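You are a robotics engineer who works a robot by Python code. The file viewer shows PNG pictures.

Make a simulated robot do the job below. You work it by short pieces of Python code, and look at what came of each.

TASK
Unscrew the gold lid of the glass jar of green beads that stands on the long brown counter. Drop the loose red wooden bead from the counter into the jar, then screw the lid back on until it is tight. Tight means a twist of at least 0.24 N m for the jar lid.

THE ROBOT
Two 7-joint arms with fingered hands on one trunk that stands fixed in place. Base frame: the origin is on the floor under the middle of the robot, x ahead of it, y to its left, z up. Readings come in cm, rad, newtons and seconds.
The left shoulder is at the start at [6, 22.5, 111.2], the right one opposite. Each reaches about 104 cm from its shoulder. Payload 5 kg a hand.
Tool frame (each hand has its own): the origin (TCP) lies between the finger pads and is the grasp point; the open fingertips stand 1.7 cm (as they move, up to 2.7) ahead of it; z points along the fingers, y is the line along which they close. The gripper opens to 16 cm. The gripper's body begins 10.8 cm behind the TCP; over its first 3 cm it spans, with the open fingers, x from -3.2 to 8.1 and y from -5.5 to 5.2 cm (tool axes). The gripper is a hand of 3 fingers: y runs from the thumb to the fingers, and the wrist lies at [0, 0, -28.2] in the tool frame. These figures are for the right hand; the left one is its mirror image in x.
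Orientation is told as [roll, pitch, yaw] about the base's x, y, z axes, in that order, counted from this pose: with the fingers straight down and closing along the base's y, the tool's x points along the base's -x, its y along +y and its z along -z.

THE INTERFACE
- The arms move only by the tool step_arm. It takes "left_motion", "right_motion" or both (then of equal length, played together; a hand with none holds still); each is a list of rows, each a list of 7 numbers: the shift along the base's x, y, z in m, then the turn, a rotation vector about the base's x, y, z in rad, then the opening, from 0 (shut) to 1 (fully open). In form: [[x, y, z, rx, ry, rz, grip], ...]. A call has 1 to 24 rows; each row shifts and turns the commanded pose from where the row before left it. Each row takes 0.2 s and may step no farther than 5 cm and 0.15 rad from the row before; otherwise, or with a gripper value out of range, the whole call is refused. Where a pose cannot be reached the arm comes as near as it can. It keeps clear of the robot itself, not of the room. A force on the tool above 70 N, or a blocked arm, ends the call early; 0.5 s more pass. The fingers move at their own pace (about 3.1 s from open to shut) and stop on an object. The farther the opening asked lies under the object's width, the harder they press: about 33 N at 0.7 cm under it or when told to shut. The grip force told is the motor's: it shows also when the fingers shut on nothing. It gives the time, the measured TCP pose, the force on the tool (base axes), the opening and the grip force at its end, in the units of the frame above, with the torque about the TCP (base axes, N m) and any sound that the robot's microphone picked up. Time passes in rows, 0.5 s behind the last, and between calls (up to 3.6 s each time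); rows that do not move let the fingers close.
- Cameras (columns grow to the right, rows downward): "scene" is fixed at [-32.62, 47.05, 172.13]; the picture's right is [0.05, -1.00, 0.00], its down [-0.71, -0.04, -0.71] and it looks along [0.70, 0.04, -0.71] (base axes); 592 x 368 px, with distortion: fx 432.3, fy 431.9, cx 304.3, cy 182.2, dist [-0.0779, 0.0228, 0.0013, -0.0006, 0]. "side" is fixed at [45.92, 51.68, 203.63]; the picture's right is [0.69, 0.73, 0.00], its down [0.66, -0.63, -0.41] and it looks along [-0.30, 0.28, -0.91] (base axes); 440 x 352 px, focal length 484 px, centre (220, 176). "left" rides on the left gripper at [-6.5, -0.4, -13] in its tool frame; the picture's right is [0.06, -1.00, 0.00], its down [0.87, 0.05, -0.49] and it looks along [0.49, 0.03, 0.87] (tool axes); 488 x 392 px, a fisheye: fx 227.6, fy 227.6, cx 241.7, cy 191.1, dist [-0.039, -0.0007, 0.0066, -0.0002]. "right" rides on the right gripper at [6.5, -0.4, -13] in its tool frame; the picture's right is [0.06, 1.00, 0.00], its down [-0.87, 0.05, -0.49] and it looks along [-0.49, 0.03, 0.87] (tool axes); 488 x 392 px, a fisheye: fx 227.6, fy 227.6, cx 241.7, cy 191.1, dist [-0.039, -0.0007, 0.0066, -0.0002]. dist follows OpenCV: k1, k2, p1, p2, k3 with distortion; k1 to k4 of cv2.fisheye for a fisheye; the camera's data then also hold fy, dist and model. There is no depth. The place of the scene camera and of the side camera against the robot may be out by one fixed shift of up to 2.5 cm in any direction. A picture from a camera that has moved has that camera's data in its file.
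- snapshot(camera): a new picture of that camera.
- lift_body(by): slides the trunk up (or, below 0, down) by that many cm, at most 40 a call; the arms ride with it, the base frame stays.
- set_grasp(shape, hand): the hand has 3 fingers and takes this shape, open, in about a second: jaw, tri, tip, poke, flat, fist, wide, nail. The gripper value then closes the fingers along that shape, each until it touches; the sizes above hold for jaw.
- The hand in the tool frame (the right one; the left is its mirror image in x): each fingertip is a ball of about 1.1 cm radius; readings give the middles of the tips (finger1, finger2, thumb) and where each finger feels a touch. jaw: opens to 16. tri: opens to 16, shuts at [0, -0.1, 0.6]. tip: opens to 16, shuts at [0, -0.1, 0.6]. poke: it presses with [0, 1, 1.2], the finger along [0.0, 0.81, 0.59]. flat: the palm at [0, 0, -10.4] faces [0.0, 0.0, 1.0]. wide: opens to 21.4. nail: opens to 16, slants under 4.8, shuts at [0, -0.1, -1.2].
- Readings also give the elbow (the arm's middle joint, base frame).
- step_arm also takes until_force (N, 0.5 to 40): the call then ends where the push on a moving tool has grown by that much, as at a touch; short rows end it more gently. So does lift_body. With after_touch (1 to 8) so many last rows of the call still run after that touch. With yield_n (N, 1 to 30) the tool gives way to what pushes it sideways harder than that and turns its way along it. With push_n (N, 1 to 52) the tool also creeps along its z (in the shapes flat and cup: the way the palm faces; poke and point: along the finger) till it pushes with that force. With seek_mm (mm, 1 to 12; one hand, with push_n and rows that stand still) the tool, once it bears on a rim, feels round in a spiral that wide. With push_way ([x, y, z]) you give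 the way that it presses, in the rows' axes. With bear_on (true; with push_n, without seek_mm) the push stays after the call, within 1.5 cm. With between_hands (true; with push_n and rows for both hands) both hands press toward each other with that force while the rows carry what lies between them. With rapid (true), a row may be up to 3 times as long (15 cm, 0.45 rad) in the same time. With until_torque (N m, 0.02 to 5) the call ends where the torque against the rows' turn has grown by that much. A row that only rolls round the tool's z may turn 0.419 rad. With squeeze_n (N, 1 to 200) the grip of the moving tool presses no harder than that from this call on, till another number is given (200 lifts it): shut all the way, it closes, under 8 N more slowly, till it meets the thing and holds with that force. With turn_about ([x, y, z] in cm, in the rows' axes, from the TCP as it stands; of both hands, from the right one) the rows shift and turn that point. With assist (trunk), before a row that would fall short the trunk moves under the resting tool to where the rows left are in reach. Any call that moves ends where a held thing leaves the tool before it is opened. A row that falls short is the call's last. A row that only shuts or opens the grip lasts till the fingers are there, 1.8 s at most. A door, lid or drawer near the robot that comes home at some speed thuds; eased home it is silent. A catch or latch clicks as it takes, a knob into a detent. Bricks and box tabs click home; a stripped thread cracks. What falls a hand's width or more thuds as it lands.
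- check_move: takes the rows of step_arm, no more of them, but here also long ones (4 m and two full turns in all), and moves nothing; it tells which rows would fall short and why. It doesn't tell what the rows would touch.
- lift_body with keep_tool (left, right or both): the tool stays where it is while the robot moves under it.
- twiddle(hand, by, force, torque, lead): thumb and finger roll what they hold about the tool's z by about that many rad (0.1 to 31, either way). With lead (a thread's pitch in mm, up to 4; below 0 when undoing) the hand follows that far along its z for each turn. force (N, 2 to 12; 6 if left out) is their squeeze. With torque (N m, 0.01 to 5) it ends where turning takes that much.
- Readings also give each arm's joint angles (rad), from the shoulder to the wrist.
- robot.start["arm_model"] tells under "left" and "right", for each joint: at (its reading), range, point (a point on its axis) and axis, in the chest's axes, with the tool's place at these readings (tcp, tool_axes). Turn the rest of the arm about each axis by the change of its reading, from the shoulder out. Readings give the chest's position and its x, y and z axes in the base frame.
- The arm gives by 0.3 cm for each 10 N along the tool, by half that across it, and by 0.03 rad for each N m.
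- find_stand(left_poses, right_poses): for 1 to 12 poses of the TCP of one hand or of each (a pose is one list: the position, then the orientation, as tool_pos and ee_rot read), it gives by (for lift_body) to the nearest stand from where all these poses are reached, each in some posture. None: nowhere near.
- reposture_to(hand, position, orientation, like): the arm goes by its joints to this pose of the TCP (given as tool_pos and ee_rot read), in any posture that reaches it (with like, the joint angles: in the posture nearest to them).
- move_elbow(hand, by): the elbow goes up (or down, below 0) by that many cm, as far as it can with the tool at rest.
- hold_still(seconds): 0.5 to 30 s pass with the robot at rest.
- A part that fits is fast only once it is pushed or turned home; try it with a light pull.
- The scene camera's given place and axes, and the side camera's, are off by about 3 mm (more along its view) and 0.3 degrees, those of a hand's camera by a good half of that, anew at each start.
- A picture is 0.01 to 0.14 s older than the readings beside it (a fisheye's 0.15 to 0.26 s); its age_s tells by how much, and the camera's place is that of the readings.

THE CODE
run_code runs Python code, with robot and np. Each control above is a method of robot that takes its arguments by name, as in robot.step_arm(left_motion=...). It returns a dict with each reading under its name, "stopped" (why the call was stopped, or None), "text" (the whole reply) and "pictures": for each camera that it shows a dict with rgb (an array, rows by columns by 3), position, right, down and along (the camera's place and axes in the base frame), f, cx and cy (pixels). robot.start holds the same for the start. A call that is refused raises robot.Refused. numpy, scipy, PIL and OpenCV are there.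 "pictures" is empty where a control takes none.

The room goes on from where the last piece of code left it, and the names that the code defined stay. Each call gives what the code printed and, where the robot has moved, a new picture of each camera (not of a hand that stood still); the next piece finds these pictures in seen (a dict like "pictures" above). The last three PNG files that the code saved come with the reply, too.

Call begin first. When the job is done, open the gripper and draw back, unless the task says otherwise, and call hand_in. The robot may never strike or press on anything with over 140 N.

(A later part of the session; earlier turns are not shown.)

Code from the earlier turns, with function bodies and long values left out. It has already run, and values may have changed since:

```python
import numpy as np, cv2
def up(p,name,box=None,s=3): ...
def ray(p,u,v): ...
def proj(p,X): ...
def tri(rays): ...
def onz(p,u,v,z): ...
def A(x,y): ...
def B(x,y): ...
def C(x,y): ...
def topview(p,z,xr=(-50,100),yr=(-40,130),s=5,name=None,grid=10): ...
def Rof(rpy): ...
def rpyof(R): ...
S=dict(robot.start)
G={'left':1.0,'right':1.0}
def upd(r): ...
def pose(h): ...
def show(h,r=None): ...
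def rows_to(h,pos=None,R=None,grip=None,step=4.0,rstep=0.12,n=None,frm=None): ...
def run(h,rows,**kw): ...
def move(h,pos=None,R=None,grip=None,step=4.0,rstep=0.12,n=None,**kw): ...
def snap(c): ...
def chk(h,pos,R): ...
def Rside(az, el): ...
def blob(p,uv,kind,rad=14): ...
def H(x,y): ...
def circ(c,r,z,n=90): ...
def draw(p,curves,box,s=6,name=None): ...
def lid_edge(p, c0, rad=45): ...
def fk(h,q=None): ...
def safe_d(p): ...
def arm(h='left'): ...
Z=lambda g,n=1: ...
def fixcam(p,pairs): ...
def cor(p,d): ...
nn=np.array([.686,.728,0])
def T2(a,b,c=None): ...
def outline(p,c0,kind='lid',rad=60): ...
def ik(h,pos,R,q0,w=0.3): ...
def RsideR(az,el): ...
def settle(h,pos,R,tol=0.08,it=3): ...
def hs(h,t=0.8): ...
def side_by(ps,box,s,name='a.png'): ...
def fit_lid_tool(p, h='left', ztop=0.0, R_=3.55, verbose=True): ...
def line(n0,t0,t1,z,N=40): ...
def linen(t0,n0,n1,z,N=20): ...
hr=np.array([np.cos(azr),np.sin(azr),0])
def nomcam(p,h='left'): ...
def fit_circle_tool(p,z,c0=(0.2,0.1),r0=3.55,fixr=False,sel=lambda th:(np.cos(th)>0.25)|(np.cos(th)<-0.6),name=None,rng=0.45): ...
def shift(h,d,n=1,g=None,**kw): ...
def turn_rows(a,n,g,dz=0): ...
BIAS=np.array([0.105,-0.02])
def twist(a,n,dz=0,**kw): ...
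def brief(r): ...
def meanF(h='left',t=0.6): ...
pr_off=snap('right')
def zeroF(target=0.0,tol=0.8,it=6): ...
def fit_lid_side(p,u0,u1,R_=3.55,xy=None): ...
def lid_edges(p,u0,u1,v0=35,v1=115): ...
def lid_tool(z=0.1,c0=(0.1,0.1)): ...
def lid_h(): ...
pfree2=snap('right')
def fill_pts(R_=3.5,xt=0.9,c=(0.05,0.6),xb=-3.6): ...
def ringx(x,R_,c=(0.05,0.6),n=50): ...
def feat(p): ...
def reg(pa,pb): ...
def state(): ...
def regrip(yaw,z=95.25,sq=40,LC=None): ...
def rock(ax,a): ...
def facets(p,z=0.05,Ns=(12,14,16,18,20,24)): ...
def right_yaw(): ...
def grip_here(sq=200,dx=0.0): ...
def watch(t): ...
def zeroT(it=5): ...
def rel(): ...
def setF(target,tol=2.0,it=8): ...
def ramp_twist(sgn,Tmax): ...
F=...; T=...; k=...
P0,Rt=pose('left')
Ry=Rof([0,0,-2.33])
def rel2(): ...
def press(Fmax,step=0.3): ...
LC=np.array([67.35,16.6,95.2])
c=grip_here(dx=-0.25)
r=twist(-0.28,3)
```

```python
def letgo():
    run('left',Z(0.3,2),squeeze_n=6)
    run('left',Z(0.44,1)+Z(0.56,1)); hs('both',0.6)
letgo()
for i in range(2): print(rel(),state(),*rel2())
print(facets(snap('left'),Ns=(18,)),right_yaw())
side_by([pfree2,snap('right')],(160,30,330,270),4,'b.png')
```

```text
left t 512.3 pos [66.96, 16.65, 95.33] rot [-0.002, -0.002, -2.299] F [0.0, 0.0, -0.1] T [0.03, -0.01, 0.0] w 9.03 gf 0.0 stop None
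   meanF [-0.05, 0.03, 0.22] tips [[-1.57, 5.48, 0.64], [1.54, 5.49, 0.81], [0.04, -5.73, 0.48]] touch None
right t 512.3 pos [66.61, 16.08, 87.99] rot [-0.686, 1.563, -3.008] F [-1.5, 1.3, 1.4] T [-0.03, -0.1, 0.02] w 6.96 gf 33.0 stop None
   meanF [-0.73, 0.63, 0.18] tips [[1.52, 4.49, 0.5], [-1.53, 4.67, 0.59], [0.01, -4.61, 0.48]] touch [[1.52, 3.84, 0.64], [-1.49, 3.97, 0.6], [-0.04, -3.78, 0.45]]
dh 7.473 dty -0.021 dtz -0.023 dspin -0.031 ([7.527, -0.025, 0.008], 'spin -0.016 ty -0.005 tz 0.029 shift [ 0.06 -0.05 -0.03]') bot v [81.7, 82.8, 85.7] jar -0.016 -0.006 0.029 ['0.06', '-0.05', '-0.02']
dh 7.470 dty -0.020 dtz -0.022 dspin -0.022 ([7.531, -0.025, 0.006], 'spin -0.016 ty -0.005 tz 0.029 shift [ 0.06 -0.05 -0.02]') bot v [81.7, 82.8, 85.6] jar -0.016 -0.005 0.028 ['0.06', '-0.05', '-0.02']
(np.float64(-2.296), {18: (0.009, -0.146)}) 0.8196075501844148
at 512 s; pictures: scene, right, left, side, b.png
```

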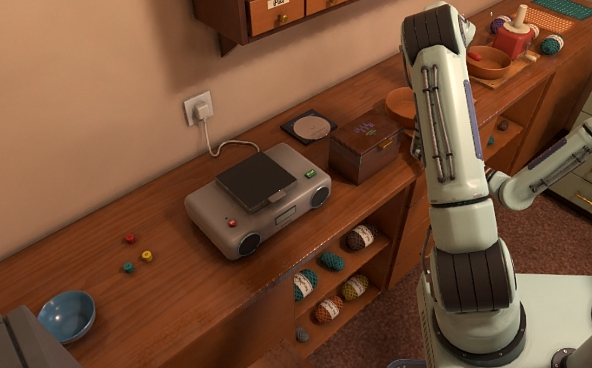

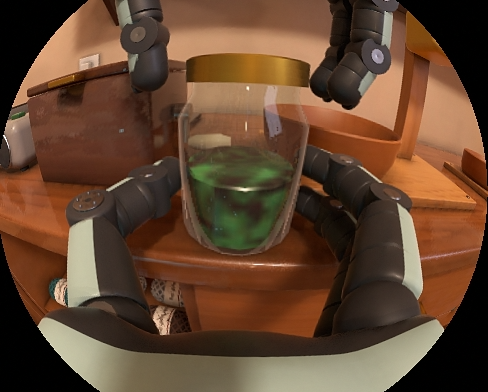

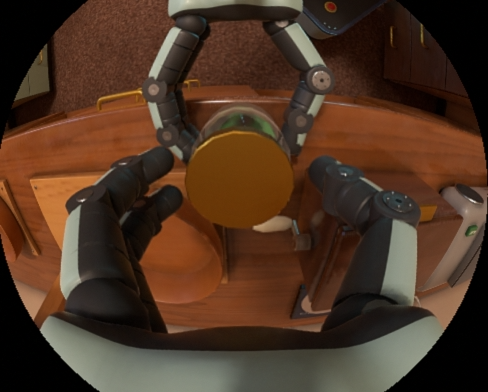

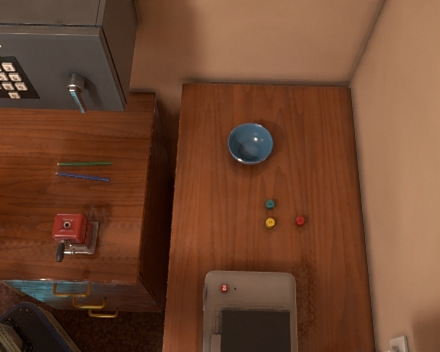

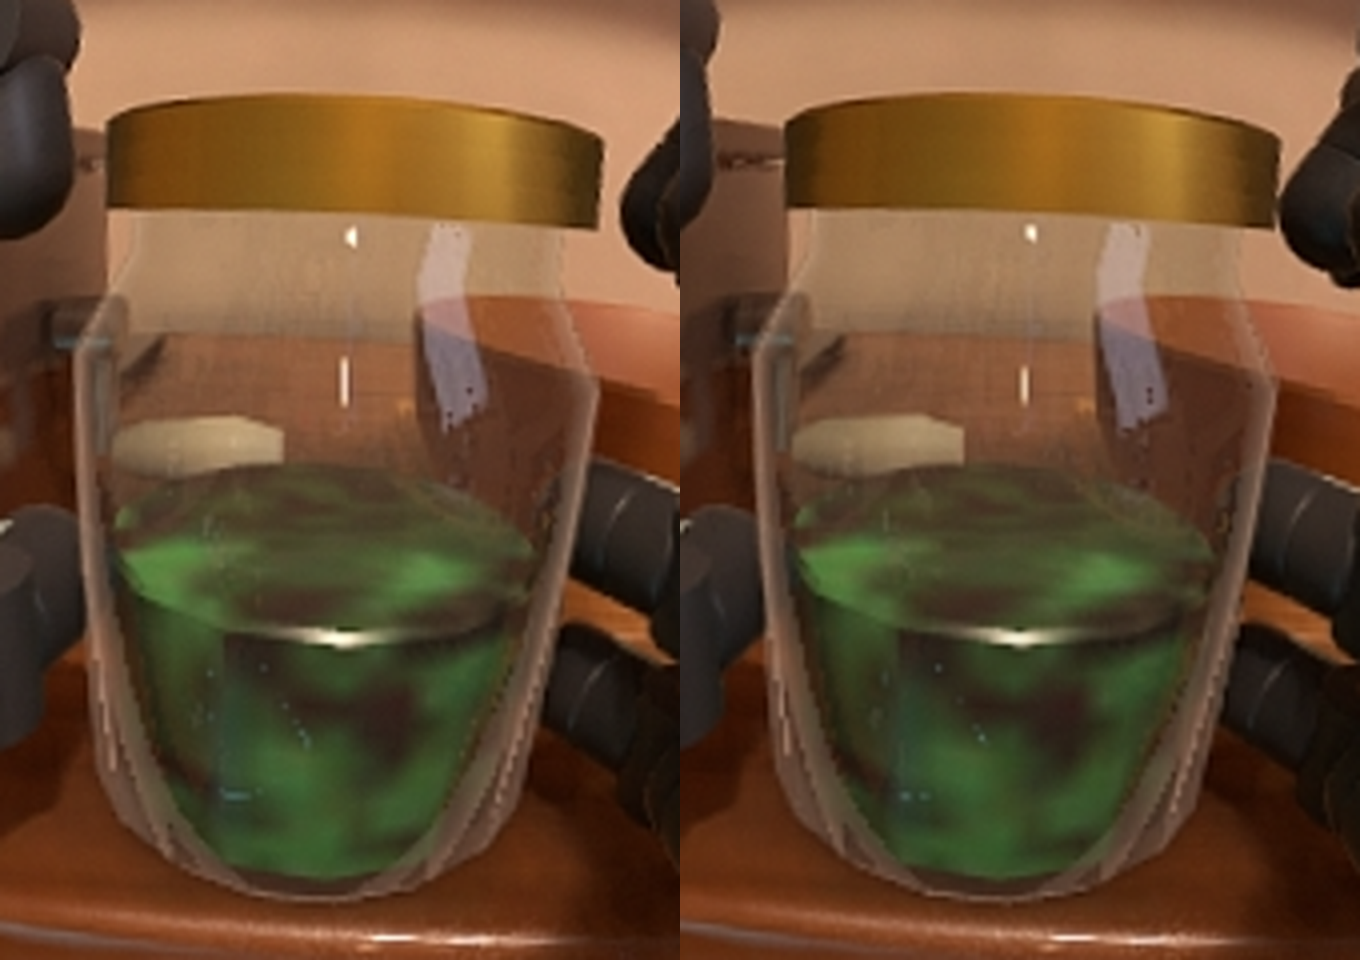

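```python
c=grip_here(dx=0.15); CL=np.r_[c[:2]-BIAS,0]; print(zeroF(2.0),rel()); c00=c.copy()
pk=0
for i in range(12):
    r=twist(0.04,1); brief(r); c=lid_tool(c0=c[:2]); T=-S['left_torque'][2]; print('    ',c,rel())
    if T>1.65 or abs(c[0]-c00[0])>0.45 or r['stopped'] or T<pk-0.3: break
    pk=max(pk,T)
zeroT(); show('left'); letgo(); print(rel(),state(),*rel2())
```

```text
left t 516.2 pos [67.3, 16.91, 95.26] rot [0.0, -0.002, -2.299] F [-0.9, 1.0, -1.2] T [-0.02, -0.03, -0.01] w 5.99 gf 33.3 stop None
   meanF [-0.69, 0.34, -0.21] tips [[-1.42, 4.08, 0.56], [1.59, 3.98, 0.63], [0.05, -4.26, 0.55]] touch [[-1.16, 3.4, 0.6], [1.25, 3.26, 0.56], [-0.02, -3.33, 0.4]]
right t 516.2 pos [66.63, 16.07, 88.01] rot [-0.954, 1.561, 3.008] F [0.0, -0.5, 1.6] T [0.0, 0.0, 0.03] w 6.96 gf 33.3 stop None
   meanF [-0.04, 0.32, 1.1] tips [[1.52, 4.49, 0.5], [-1.53, 4.67, 0.59], [0.01, -4.61, 0.48]] touch [[1.58, 3.76, 0.57], [-1.42, 3.97, 0.57], [-0.01, -3.73, 0.55]]
lid in tool [0.025 0.296 3.62 ]
[-1.41  1.71  2.19] dh 7.448 dty -0.020 dtz -0.018 dspin -0.004
yaw -2.269 z 95.24 q7 -0.61 LF [-1.5, 1.1, 1.7] LT [-0.02, 0.01, -0.28] RF [-0.2, -0.3, -0.7] RT [-0.03, -0.07, 0.21] w 5.99 6.99 None []
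     [0.04  0.281 3.625] dh 7.439 dty -0.019 dtz -0.013 dspin 0.011
yaw -2.233 z 95.16 q7 -0.58 LF [-0.8, 1.3, 2.7] LT [0.0, 0.01, -0.54] RF [-0.1, -1.9, -0.2] RT [-0.03, -0.07, 0.47] w 5.99 7.0 None []
     [0.063 0.257 3.624] dh 7.432 dty -0.020 dtz -0.018 dspin -0.001
yaw -2.198 z 95.16 q7 -0.54 LF [0.1, -1.3, 1.1] LT [-0.02, -0.06, -0.48] RF [-0.9, 0.7, -0.2] RT [-0.12, -0.04, 0.48] w 5.97 7.0 None []
     [0.161 0.247 3.62 ] dh 7.429 dty -0.019 dtz -0.016 dspin 0.031
yaw -2.163 z 95.10 q7 -0.51 LF [-0.4, -1.3, 1.1] LT [-0.01, -0.04, -0.65] RF [1.0, 0.4, -0.7] RT [-0.09, -0.07, 0.6] w 5.93 7.0 None []
     [0.175 0.23  3.611] dh 7.430 dty -0.017 dtz -0.016 dspin 0.051
yaw -2.127 z 95.07 q7 -0.47 LF [-0.1, -2.3, 1.6] LT [-0.13, -0.09, -0.88] RF [0.0, 1.1, 1.6] RT [-0.08, -0.06, 0.78] w 5.91 6.99 None []
     [0.314 0.182 3.632] dh 7.386 dty -0.015 dtz -0.007 dspin -0.009
yaw -2.092 z 95.17 q7 -0.44 LF [0.0, -3.6, 1.1] LT [-0.25, -0.31, -1.08] RF [1.7, 0.5, 3.0] RT [0.01, 0.07, 1.03] w 5.92 6.99 None []
     [0.353 0.182 3.632] dh 7.414 dty -0.016 dtz -0.017 dspin 0.026
yaw -2.039 z 95.17 q7 -0.39 LF [-0.3, -5.8, 0.7] LT [-0.21, -0.33, -0.64] RF [2.2, 3.8, 2.7] RT [-0.04, 0.12, 0.63] w 5.79 6.98 None []
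     [0.674 0.188 3.634] dh 7.391 dty -0.012 dtz -0.022 dspin 0.062
left t 523.1 pos [67.34, 16.65, 95.16] rot [0.012, 0.0, -2.09] F [0.8, -4.9, -0.2] T [-0.15, -0.31, -0.03] w 5.85 gf 32.6 stop None
left t 527.2 pos [67.21, 16.5, 95.12] rot [0.019, 0.001, -2.091] F [0.2, 0.2, 0.5] T [0.0, -0.02, -0.01] w 8.87 gf 0.1 stop None
   meanF [-0.18, -0.26, -0.08] tips [[-1.48, 5.4, 0.59], [1.55, 5.44, 0.61], [-0.03, -5.59, 0.52]] touch None
right t 527.2 pos [66.59, 16.07, 88.07] rot [-0.849, 1.564, 3.113] F [0.0, 1.0, 0.3] T [-0.02, -0.12, 0.02] w 6.95 gf 33.3 stop None
   meanF [-0.46, 1.24, 0.21] tips [[1.5, 4.61, 0.66], [-1.49, 4.71, 0.73], [-0.01, -4.57, 0.43]] touch [[1.53, 3.83, 0.78], [-1.42, 3.96, 0.73], [-0.02, -3.66, 0.48]]
dh 7.451 dty -0.020 dtz -0.022 dspin 0.013 ([7.509, -0.025, 0.012], 'spin 0.001 ty -0.006 tz 0.033 shift [0.06 0.   0.01]') bot v [81.5, 82.65, 85.7] jar 0.001 -0.006 0.033 ['0.06', '0.', '0.01']
at 527 s; pictures: scene, right, left, side
```

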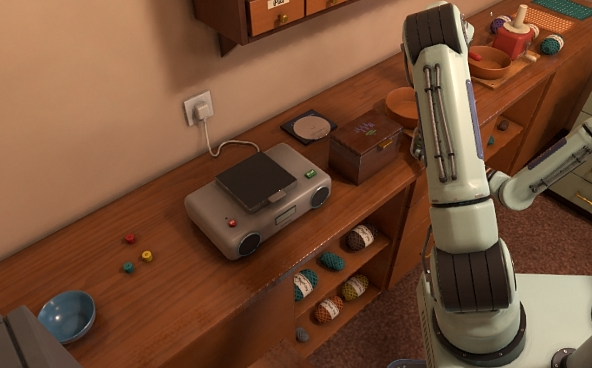

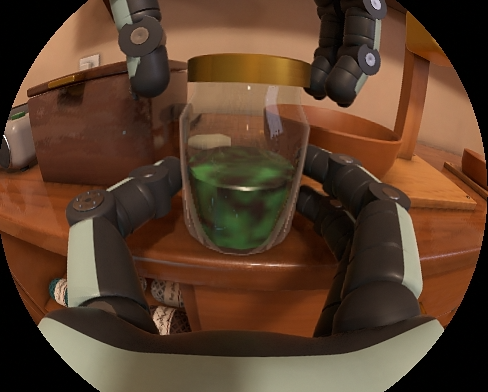

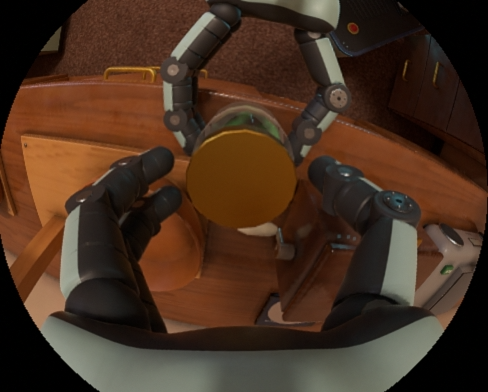

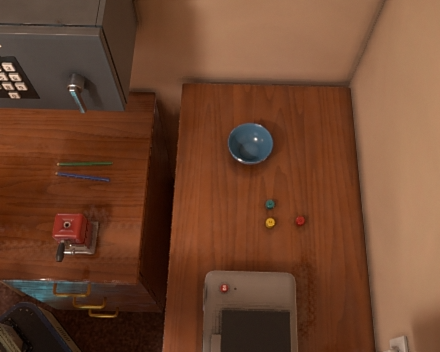

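```python
r=run('right',Z(0.3,2),squeeze_n=6)
r=run('right',Z(0.47,1)+Z(0.52,1)+Z(0.62,1)); hs('right',3.0)
pstand=snap('right'); print(state()); RHOLD=pose('right')
r=shift('right',-8*hr,6); show('right')
r=shift('right',[0,0,-9],6,until_force=3); show('right'); print(S['right_elbow'])
pu=snap('right'); up(pu,'a.png',(190,0,300,110),9)
side_by([pfree2,pstand],(160,30,330,270),4,'b.png')
```

```text
right t 532.9 pos [66.6, 16.04, 88.06] rot [-0.896, 1.56, 3.067] F [-0.2, 0.7, -0.2] T [0.01, -0.05, 0.05] w 9.7 gf 0.0 stop None
   meanF [0.11, -0.13, -0.08] tips [[1.47, 5.85, 0.73], [-1.46, 5.88, 0.65], [0.0, -6.1, 0.52]] touch None
([7.3, -0.01, -0.006], 'spin -0.013 ty -0.015 tz 0.031 shift [ 0.04 -0.07  0.07]')
right t 534.5 pos [61.07, 10.25, 87.9] rot [-0.758, 1.559, -3.082] F [0.6, -0.4, -0.2] T [0.03, 0.0, -0.01] w 9.7 gf 0.1 stop None
right t 538.5 pos [61.14, 10.24, 78.95] rot [-0.942, 1.563, 3.02] F [-0.1, -0.3, -0.5] T [-0.02, 0.03, 0.0] w 9.7 gf 0.0 stop None
[45.9, -28.83, 109.36]
at 539 s; pictures: scene, right, side, a.png, b.png
```

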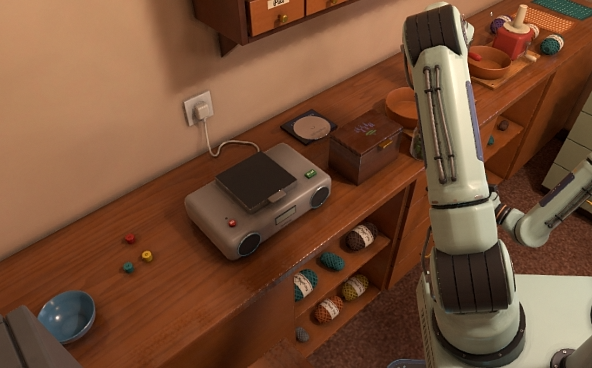

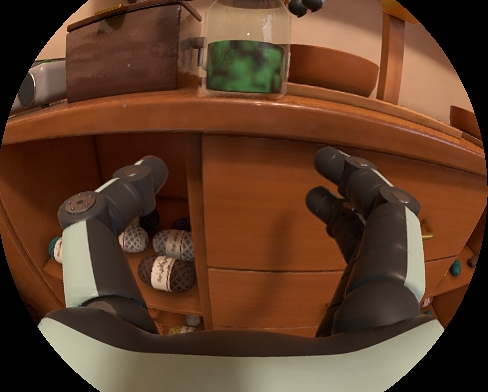

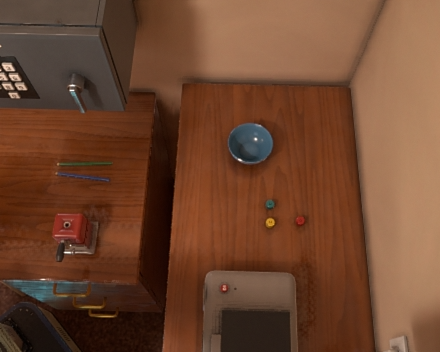

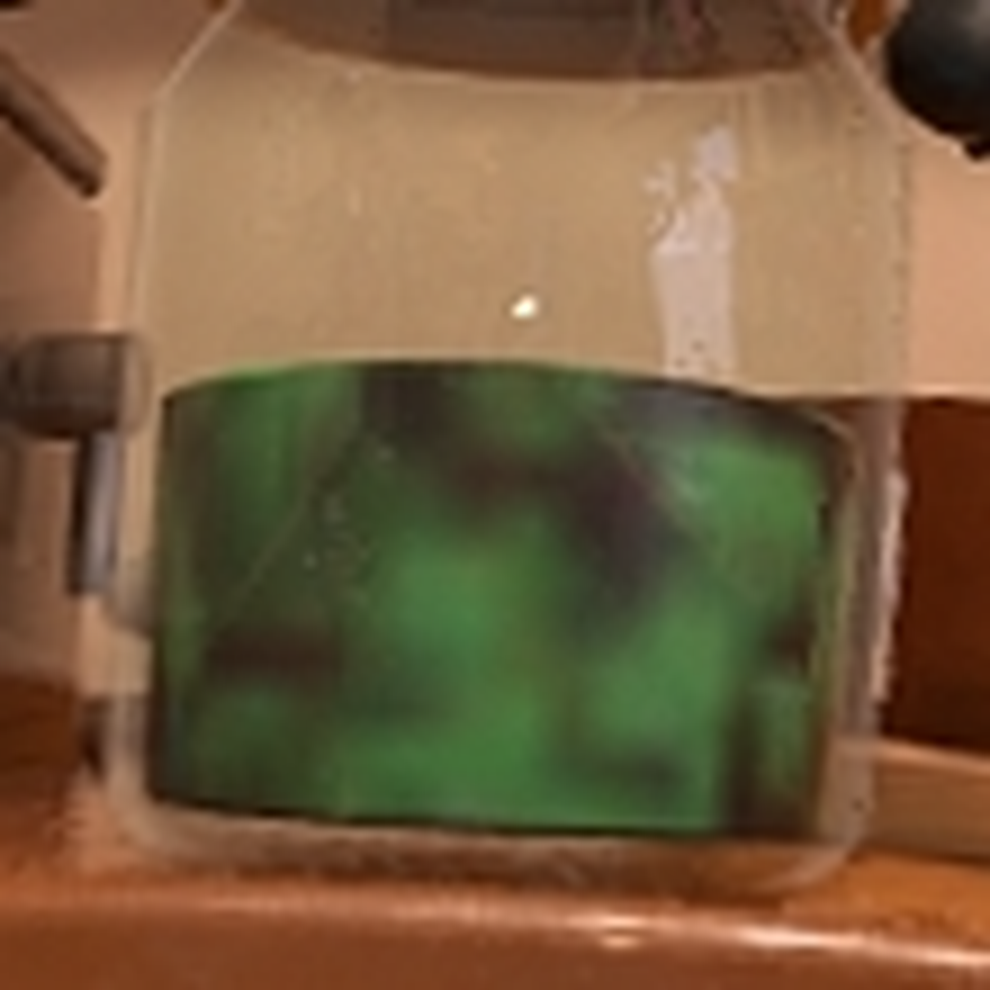

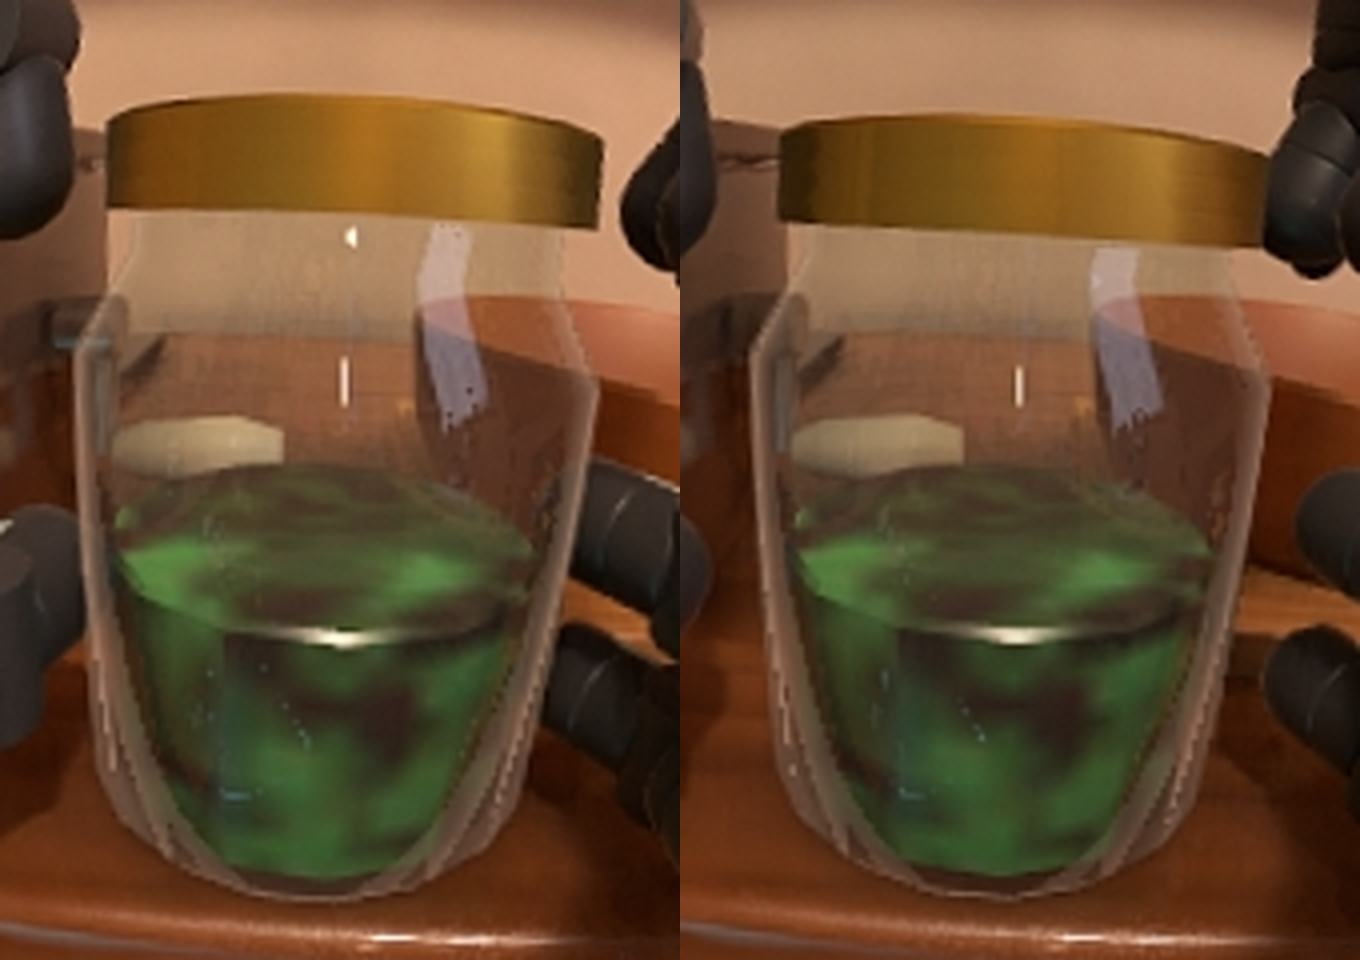

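```python
r=shift('right',[0,0,9],6)
r=move('right',RHOLD[0]-1.0*hr,RHOLD[1],step=1.5,until_force=3)
r=move('right',RHOLD[0],RHOLD[1],step=0.5,until_force=3)
print(state())
r=shift('left',[0,0,-0.0],1)
c=lid_tool(z=0.2); print(c); Rt=pose('left')[1]
r=move('left',None,Rof([0,0,-2.33]))
c=lid_tool(z=0.2); print(c); Rt=pose('left')[1]
r=shift('left',Rt@np.array([c[0]-BIAS[0],c[1]-BIAS[1]-0.18,0]))
c=lid_tool(z=0.2); print(c)
r=run('left',Z(0.3,4),squeeze_n=7); hs('left',0.6); c=lid_tool(z=0.2); print(c)
pa_r=snap('right')
r=shift('left',[0,0,1.8],9,until_force=2.5); hs('left',0.8)
side_by([pa_r,snap('right')],(160,0,330,270),4,'b.png')
```

```text
right t 543.5 pos [65.89, 15.05, 88.05] rot [-0.943, 1.562, 3.02] F [0.1, 0.2, -0.4] T [-0.01, 0.0, 0.01] w 9.7 gf 0.0 stop None
right t 544.5 pos [66.68, 16.36, 88.0] rot [-0.937, 1.56, 3.027] F [-0.7, -0.1, 0.4] T [0.01, 0.03, -0.03] w 9.7 gf 0.0 stop None
([7.259, -0.011, -0.005], 'spin -0.015 ty -0.016 tz 0.032 shift [-0.01 -0.08  0.03]')
[ 0.381 -0.021  3.62 ]
left t 545.8 pos [67.21, 16.8, 95.02] rot [-0.024, -0.004, -2.333] F [0.2, -0.6, -0.3] T [0.02, 0.05, 0.01] w 8.88 gf 0.1 stop None
[0.24  0.092 3.62 ]
[0.264 0.086 3.634]
left t 548.7 pos [67.28, 16.82, 95.09] rot [-0.023, -0.002, -2.331] F [0.4, 1.1, -1.2] T [-0.01, 0.0, 0.0] w 6.25 gf 7.4 stop None
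   meanF [-0.91, 0.38, 0.35] tips [[-1.5, 4.09, 0.66], [1.49, 4.18, 0.63], [0.06, -4.25, 0.46]] touch [[-1.19, 3.31, 0.58], [1.2, 3.39, 0.67], [-0.21, -3.36, 0.46]]
[0.205 0.268 3.639]
left t 550.7 pos [67.14, 16.93, 95.27] rot [-0.023, -0.004, -2.331] F [-0.6, -0.5, 0.0] T [-0.02, -0.04, -0.01] w 6.25 gf 7.0 stop None
   meanF [-0.9, -0.83, -0.4] tips [[-1.5, 4.09, 0.66], [1.49, 4.18, 0.63], [0.06, -4.25, 0.46]] touch [[-1.12, 3.35, 0.68], [1.22, 3.43, 0.59], [-0.11, -3.33, 0.43]]
at 551 s; pictures: scene, right, left, side, b.png
```

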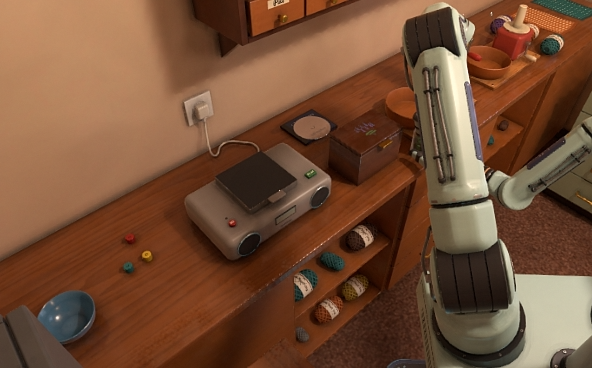

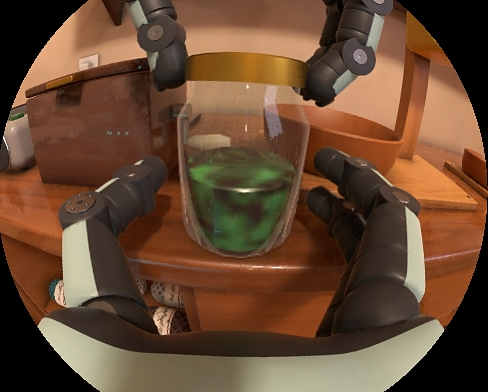

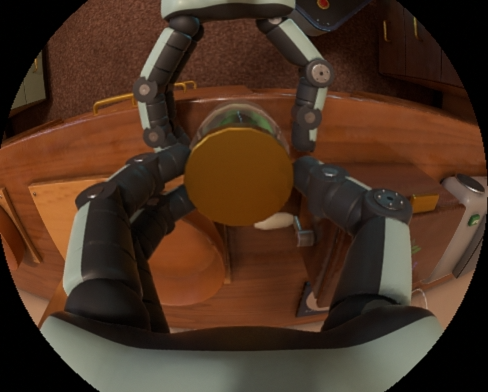

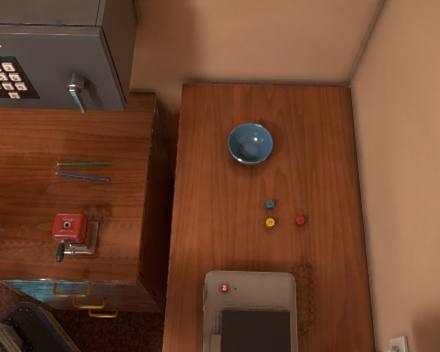

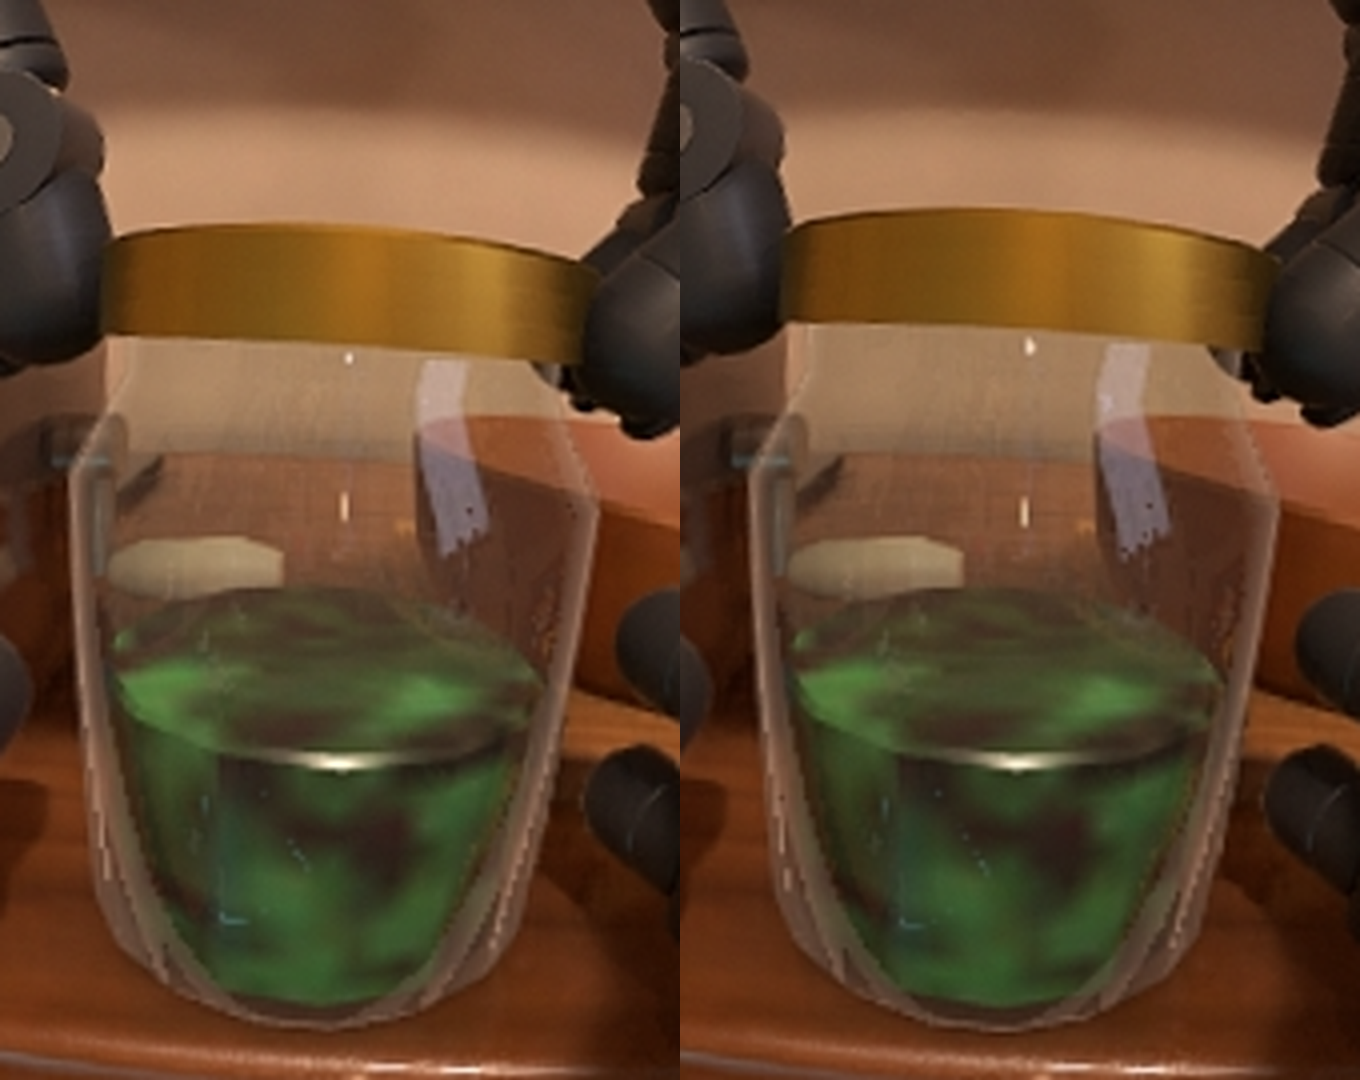

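```python
print(r['text'] if r else None)
print(state())
for i in range(6):
    r=shift('left',[0,0,-0.06]); F=meanF(); print(S['left_tool_pos'],F,S['left_torque'],state())
    if F[2]>1.5: break
```

```text
time: 549.9
left_tool_pos: [67.14, 16.93, 95.27]
left_ee_rot: [-0.023, -0.004, -2.331]
left_ft_force: [-0.8, -0.9, -1.1]
left_torque: [0.03, -0.02, -0.01]
left_gripper_width: 6.25
left_finger_force: 7.2
left_shape: jaw
left_fingertips: [[-1.5, 4.09, 0.66], [1.49, 4.18, 0.63], [0.06, -4.25, 0.46]]
left_touch: [[-1.17, 3.25, 0.66], [1.21, 3.4, 0.63], [-0.1, -3.44, 0.43]]
left_joint angles: [-0.066, 0.78, 0.154, 1.382, -0.89, 1.333, -0.695]
left_elbow: [37.2, 28.52, 136.25]
right_tool_pos: [66.66, 16.32, 88.02]
right_ee_rot: [-0.897, 1.56, 3.066]
right_ft_force: [-0.7, 0.2, -0.7]
right_torque: [0.01, -0.01, 0.01]
right_gripper_width: 9.7
right_finger_force: 0.1
right_shape: jaw
right_fingertips: [[1.47, 5.85, 0.73], [-1.46, 5.88, 0.65], [0.0, -6.1, 0.52]]
right_joint angles: [0.017, 1.311, 0.26, 1.888, 2.086, 1.405, -2.443]
right_elbow: [45.75, -24.41, 117.35]
left joints allow a turn about the tool's z of: [2.443, -5.585]
trunk travel left (down, up): [-49.8, 9.2]
chest position: [0.08, -0.01, 111.0]
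chest axes: [[1.0, -0.0001, -0.0001], [0.0001, 1.0, 0.0], [0.0001, 0.0, 1.0]]
stopped in row 3 (left hand): the force on the tool changed by as much as was asked; the commanded pose now lies on the row's line, as far along as the tool got
([7.525, -0.001, 0.02], 'spin -0.024 ty -0.012 tz 0.035 shift [ 0.08 -0.03 -0.21]')
[67.14, 16.93, 95.27] [-1.04 -0.34  0.16] [-0.05, -0.03, -0.01] ([7.524, -0.002, 0.019], 'spin -0.026 ty -0.013 tz 0.033 shift [ 0.08 -0.03 -0.21]')
[67.14, 16.93, 95.26] [-1.07 -0.19  0.02] [0.0, -0.01, -0.02] ([7.526, -0.002, 0.019], 'spin -0.025 ty -0.013 tz 0.034 shift [ 0.08 -0.03 -0.21]')
[67.13, 16.92, 95.22] [-1.31 -0.43  1.95] [-0.02, -0.04, 0.01] ([7.501, -0.005, 0.014], 'spin -0.022 ty -0.014 tz 0.030 shift [ 0.04 -0.01 -0.18]')
at 553 s; pictures: scene, side
```

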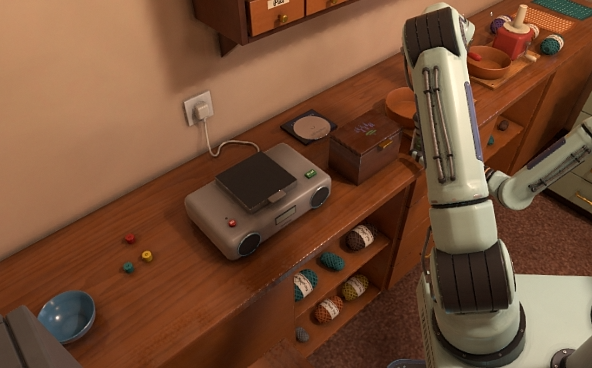

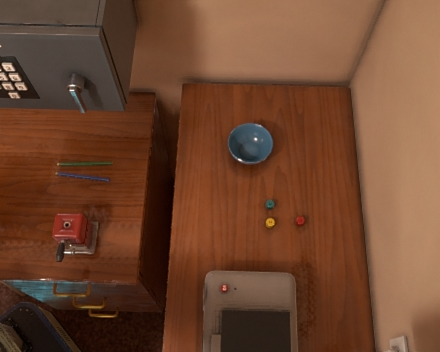

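```python
print(state())
run('left',Z(0.3,2),squeeze_n=3); print(state())
run('left',Z(0.42,1)); print(S['left_gripper_width'],state())
run('left',Z(0.52,1)); print(S['left_gripper_width'],state())
for t in [0.5,1,2,4]:
    upd(robot.hold_still(seconds=t)); print(S['time'],state())
side_by([pa_r,snap('right')],(160,0,330,270),4,'b.png')
```

```text
([7.5, -0.005, 0.014], 'spin -0.024 ty -0.014 tz 0.029 shift [ 0.05 -0.01 -0.18]')
([7.501, -0.005, 0.013], 'spin -0.024 ty -0.014 tz 0.029 shift [ 0.05 -0.01 -0.19]')
6.64 ([7.528, -0.007, 0.009], 'spin -0.024 ty -0.015 tz 0.029 shift [ 0.06 -0.02 -0.19]')
8.21 ([7.526, -0.007, 0.007], 'spin -0.023 ty -0.014 tz 0.030 shift [ 0.04 -0.02 -0.19]')
556.2 ([7.53, -0.007, 0.007], 'spin -0.024 ty -0.015 tz 0.029 shift [ 0.05 -0.02 -0.19]')
557.2 ([7.536, -0.008, 0.003], 'spin -0.023 ty -0.014 tz 0.029 shift [ 0.05 -0.02 -0.19]')
559.2 ([7.336, -0.009, -0.006], 'spin -0.025 ty -0.016 tz 0.030 shift [ 0.05 -0.02 -0.19]')
563.2 ([7.335, -0.009, -0.006], 'spin -0.024 ty -0.015 tz 0.030 shift [ 0.05 -0.02 -0.19]')
at 563 s; pictures: scene, left, side, b.png
```

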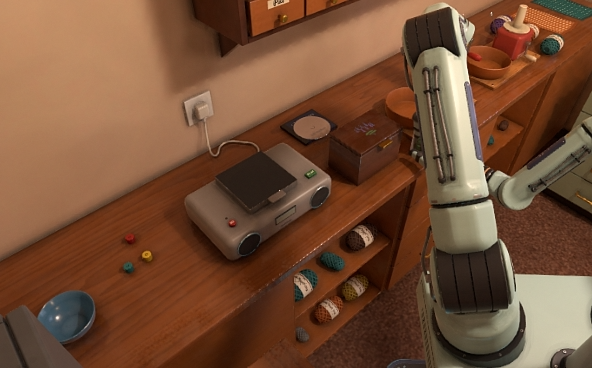

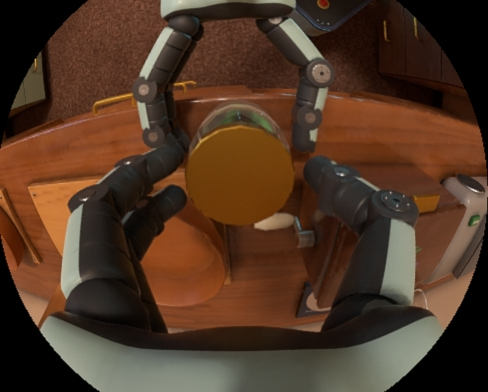

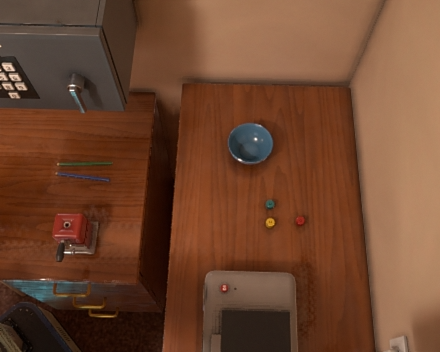

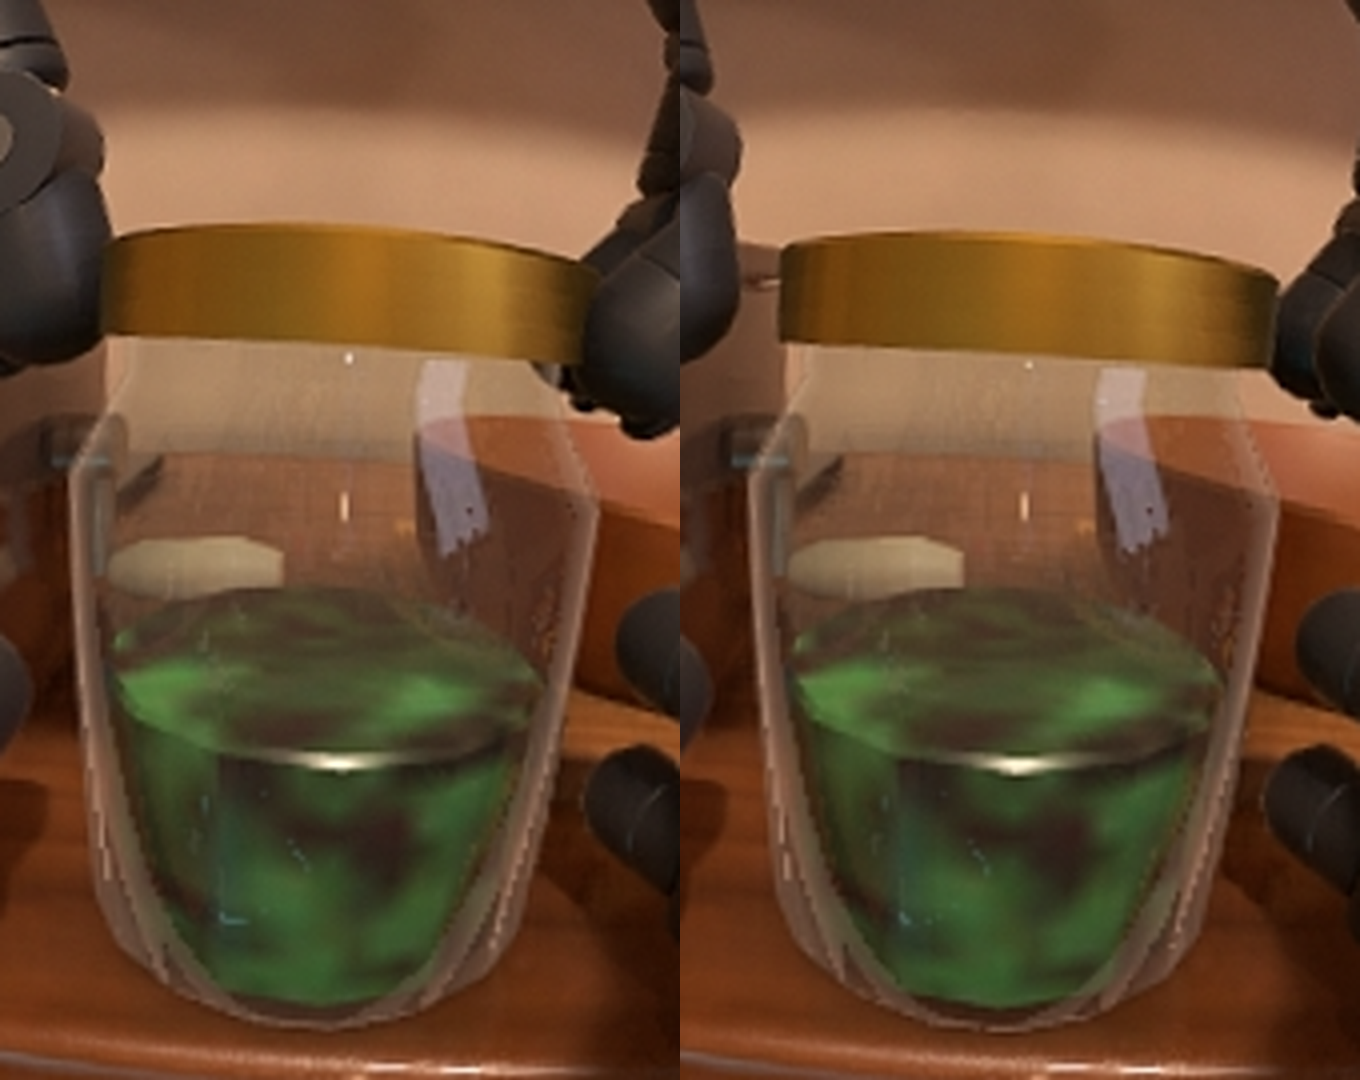

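```python
def level(yaw=None,it=3):
    for i in range(it):
        e=np.array(S['left_ee_rot']); y=e[2] if yaw is None else yaw
        if i>0 and abs(e[0])<0.004 and abs(e[1])<0.004: break
        run('left',rows_to('left',None,Rof([0,0,y]))+Z(G['left'],1))
    show('left')
def center(z=0.2,dx=0.0,dy=0.18,it=3):
    for i in range(it):
        c=lid_tool(z=z); e=np.array([c[0]-BIAS[0]+dx,c[1]-BIAS[1]-dy,0])
        if np.hypot(e[0],e[1])<0.06: break
        shift('left',pose('left')[1]@e*0.8)
    print('centred',c); return c
level(-2.33); c=center(0.1)
r=run('left',Z(0.3,4),squeeze_n=7); hs('left',0.6); c=lid_tool(z=0.1); print(c,state()); CL=np.r_[c[:2]-BIAS,0]
print(zeroF(0.8,tol=0.6))
def rel3():
    s=reg(pr_off,snap('right')); return s
for i in range(7):
    r=twist(0.45,5,dz=0.0); F=meanF(); c=lid_tool(z=0.1,c0=c[:2])
    print('yaw %.2f z %.2f q7 %.2f'%(S['left_ee_rot'][2],S['left_tool_pos'][2],S['left_joint angles'][6]),F,S['left_torque'],c,rel3())
    if abs(S['left_torque'][2])>0.15 or abs(c[0]-BIAS[0])>0.4 or r['stopped']: break
    if F[2]>1.8: shift('left',[0,0,0.05]); print('   raised')
print(state())
side_by([pa_r,snap('right')],(160,0,330,270),4,'b.png')
```

```text
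left t 564.1 pos [67.24, 16.94, 95.13] rot [0.003, -0.001, -2.331] F [0.3, -0.3, -0.1] T [-0.04, -0.02, -0.03] w 8.22 gf 0.0 stop None
centred [0.134 0.177 3.588]
left t 567.1 pos [67.2, 16.69, 95.06] rot [0.003, -0.001, -2.331] F [0.7, 0.3, 0.3] T [0.03, -0.02, 0.0] w 6.14 gf 6.7 stop None
   meanF [0.28, -0.03, 0.18] tips [[-1.45, 4.07, 0.59], [1.45, 4.22, 0.58], [-0.02, -4.25, 0.51]] touch [[-1.33, 3.31, 0.44], [1.15, 3.42, 0.44], [0.05, -3.27, 0.22]]
[0.105 0.198 3.6  ] ([7.387, 0.005, 0.001], 'spin -0.026 ty -0.015 tz 0.030 shift [ 0.05 -0.01 -0.19]')
[0.44 1.09 0.5 ]
yaw -1.88 z 94.98 q7 -0.26 [-0.35  0.19  0.51] [-0.01, -0.01, 0.0] [0.099 0.148 3.591] spin -0.023 ty -0.015 tz 0.029 shift [ 0.05 -0.01 -0.2 ]
yaw -1.43 z 95.10 q7 0.16 [-0.36  0.01 -0.2 ] [0.02, 0.01, 0.0] [0.121 0.145 3.603] spin 0.007 ty -0.018 tz 0.031 shift [ 0.03 -0.01 -0.36]
yaw -0.98 z 95.06 q7 0.58 [-0.71 -0.38 -0.1 ] [0.03, 0.01, 0.02] [0.109 0.153 3.61 ] spin 0.009 ty -0.020 tz 0.032 shift [ 0.02 -0.01 -0.34]
yaw -0.53 z 95.06 q7 0.99 [-1.1  -0.04  0.57] [0.02, 0.0, 0.03] [0.123 0.14  3.608] spin 0.012 ty -0.015 tz 0.031 shift [ 0.02 -0.   -0.33]
yaw -0.08 z 95.09 q7 1.38 [-1.15  0.08  0.16] [0.02, -0.04, 0.01] [0.118 0.142 3.636] spin 0.012 ty -0.008 tz 0.035 shift [ 0.06  0.03 -0.34]
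yaw 0.37 z 95.13 q7 1.77 [-0.69  0.3  -0.18] [0.03, -0.02, -0.07] [0.193 0.148 3.574] spin 0.010 ty -0.017 tz 0.030 shift [ 0.04  0.01 -0.35]
yaw 0.82 z 95.03 q7 2.16 [-1.22 -0.14  0.64] [-0.01, 0.02, 0.01] [0.217 0.139 3.584] spin 0.018 ty -0.017 tz 0.032 shift [ 0.04  0.1  -0.29]
([7.358, -0.021, -0.003], 'spin 0.018 ty -0.017 tz 0.032 shift [ 0.04  0.1  -0.29]')
at 584 s; pictures: scene, left, side, b.png
```

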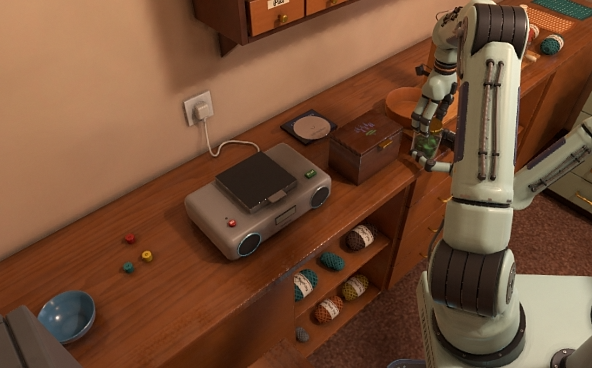

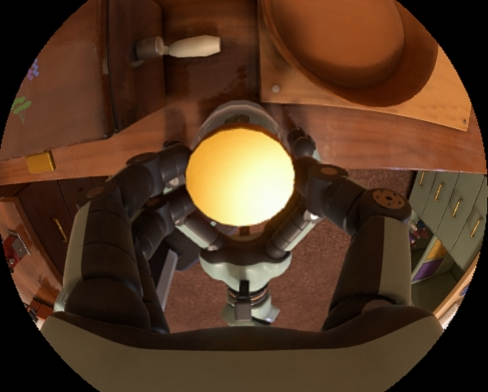

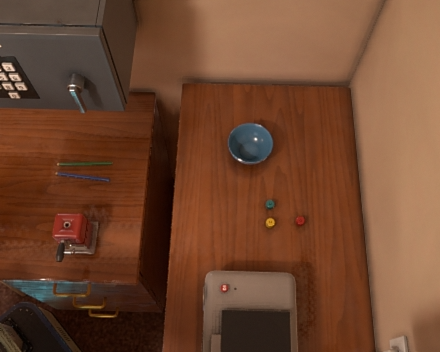

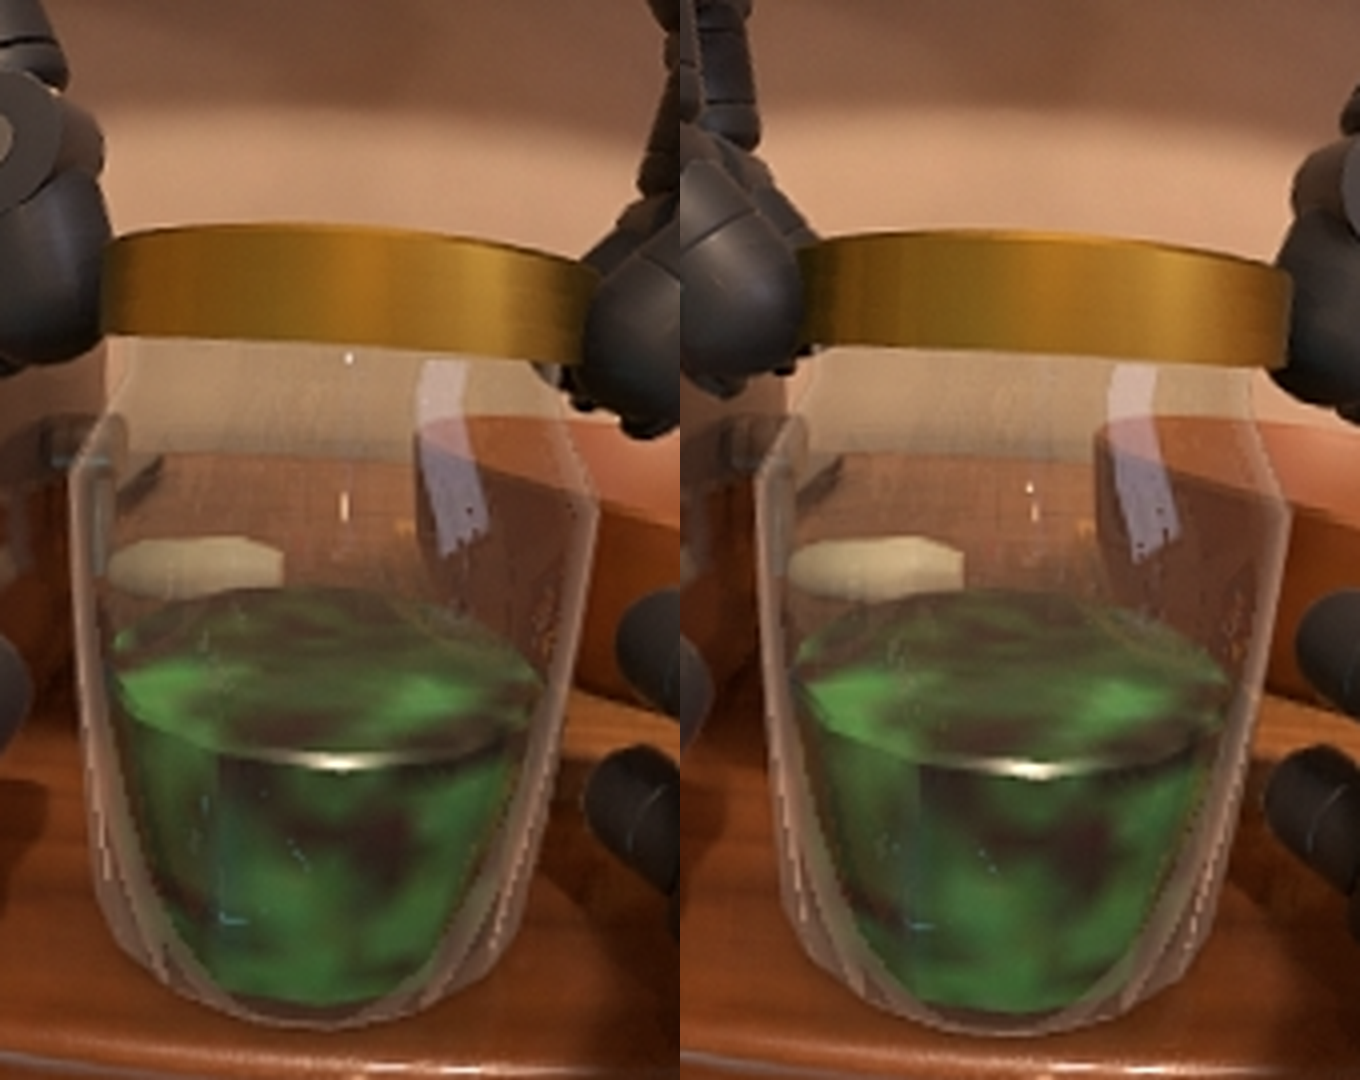

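```python
r=twist(0.2,2); print(facets(snap('left'),Ns=(18,)))
r=shift('left',[0,0,1.8],6,until_force=2.5); hs('left',0.8); print(r['stopped'])
try: print(state())
except Exception as e: print(e)
side_by([pa_r,snap('right')],(160,0,330,270),4,'b.png')
```

```text
(np.float64(1.023), {18: (0.018, -0.128)})
left t 587.2 pos [67.52, 16.57, 96.79] rot [0.002, 0.001, 1.02] F [-0.4, 1.0, 0.2] T [0.0, -0.01, -0.02] w 6.13 gf 7.2 stop None
   meanF [-0.12, -0.22, -0.39] tips [[-1.45, 4.07, 0.59], [1.57, 4.04, 0.62], [-0.02, -4.25, 0.51]] touch [[-1.29, 3.33, 0.49], [1.11, 3.44, 0.54], [0.02, -3.31, 0.32]]
None
too many indices for array: array is 1-dimensional, but 2 were indexed
at 587 s; pictures: scene, left, side, b.png
```

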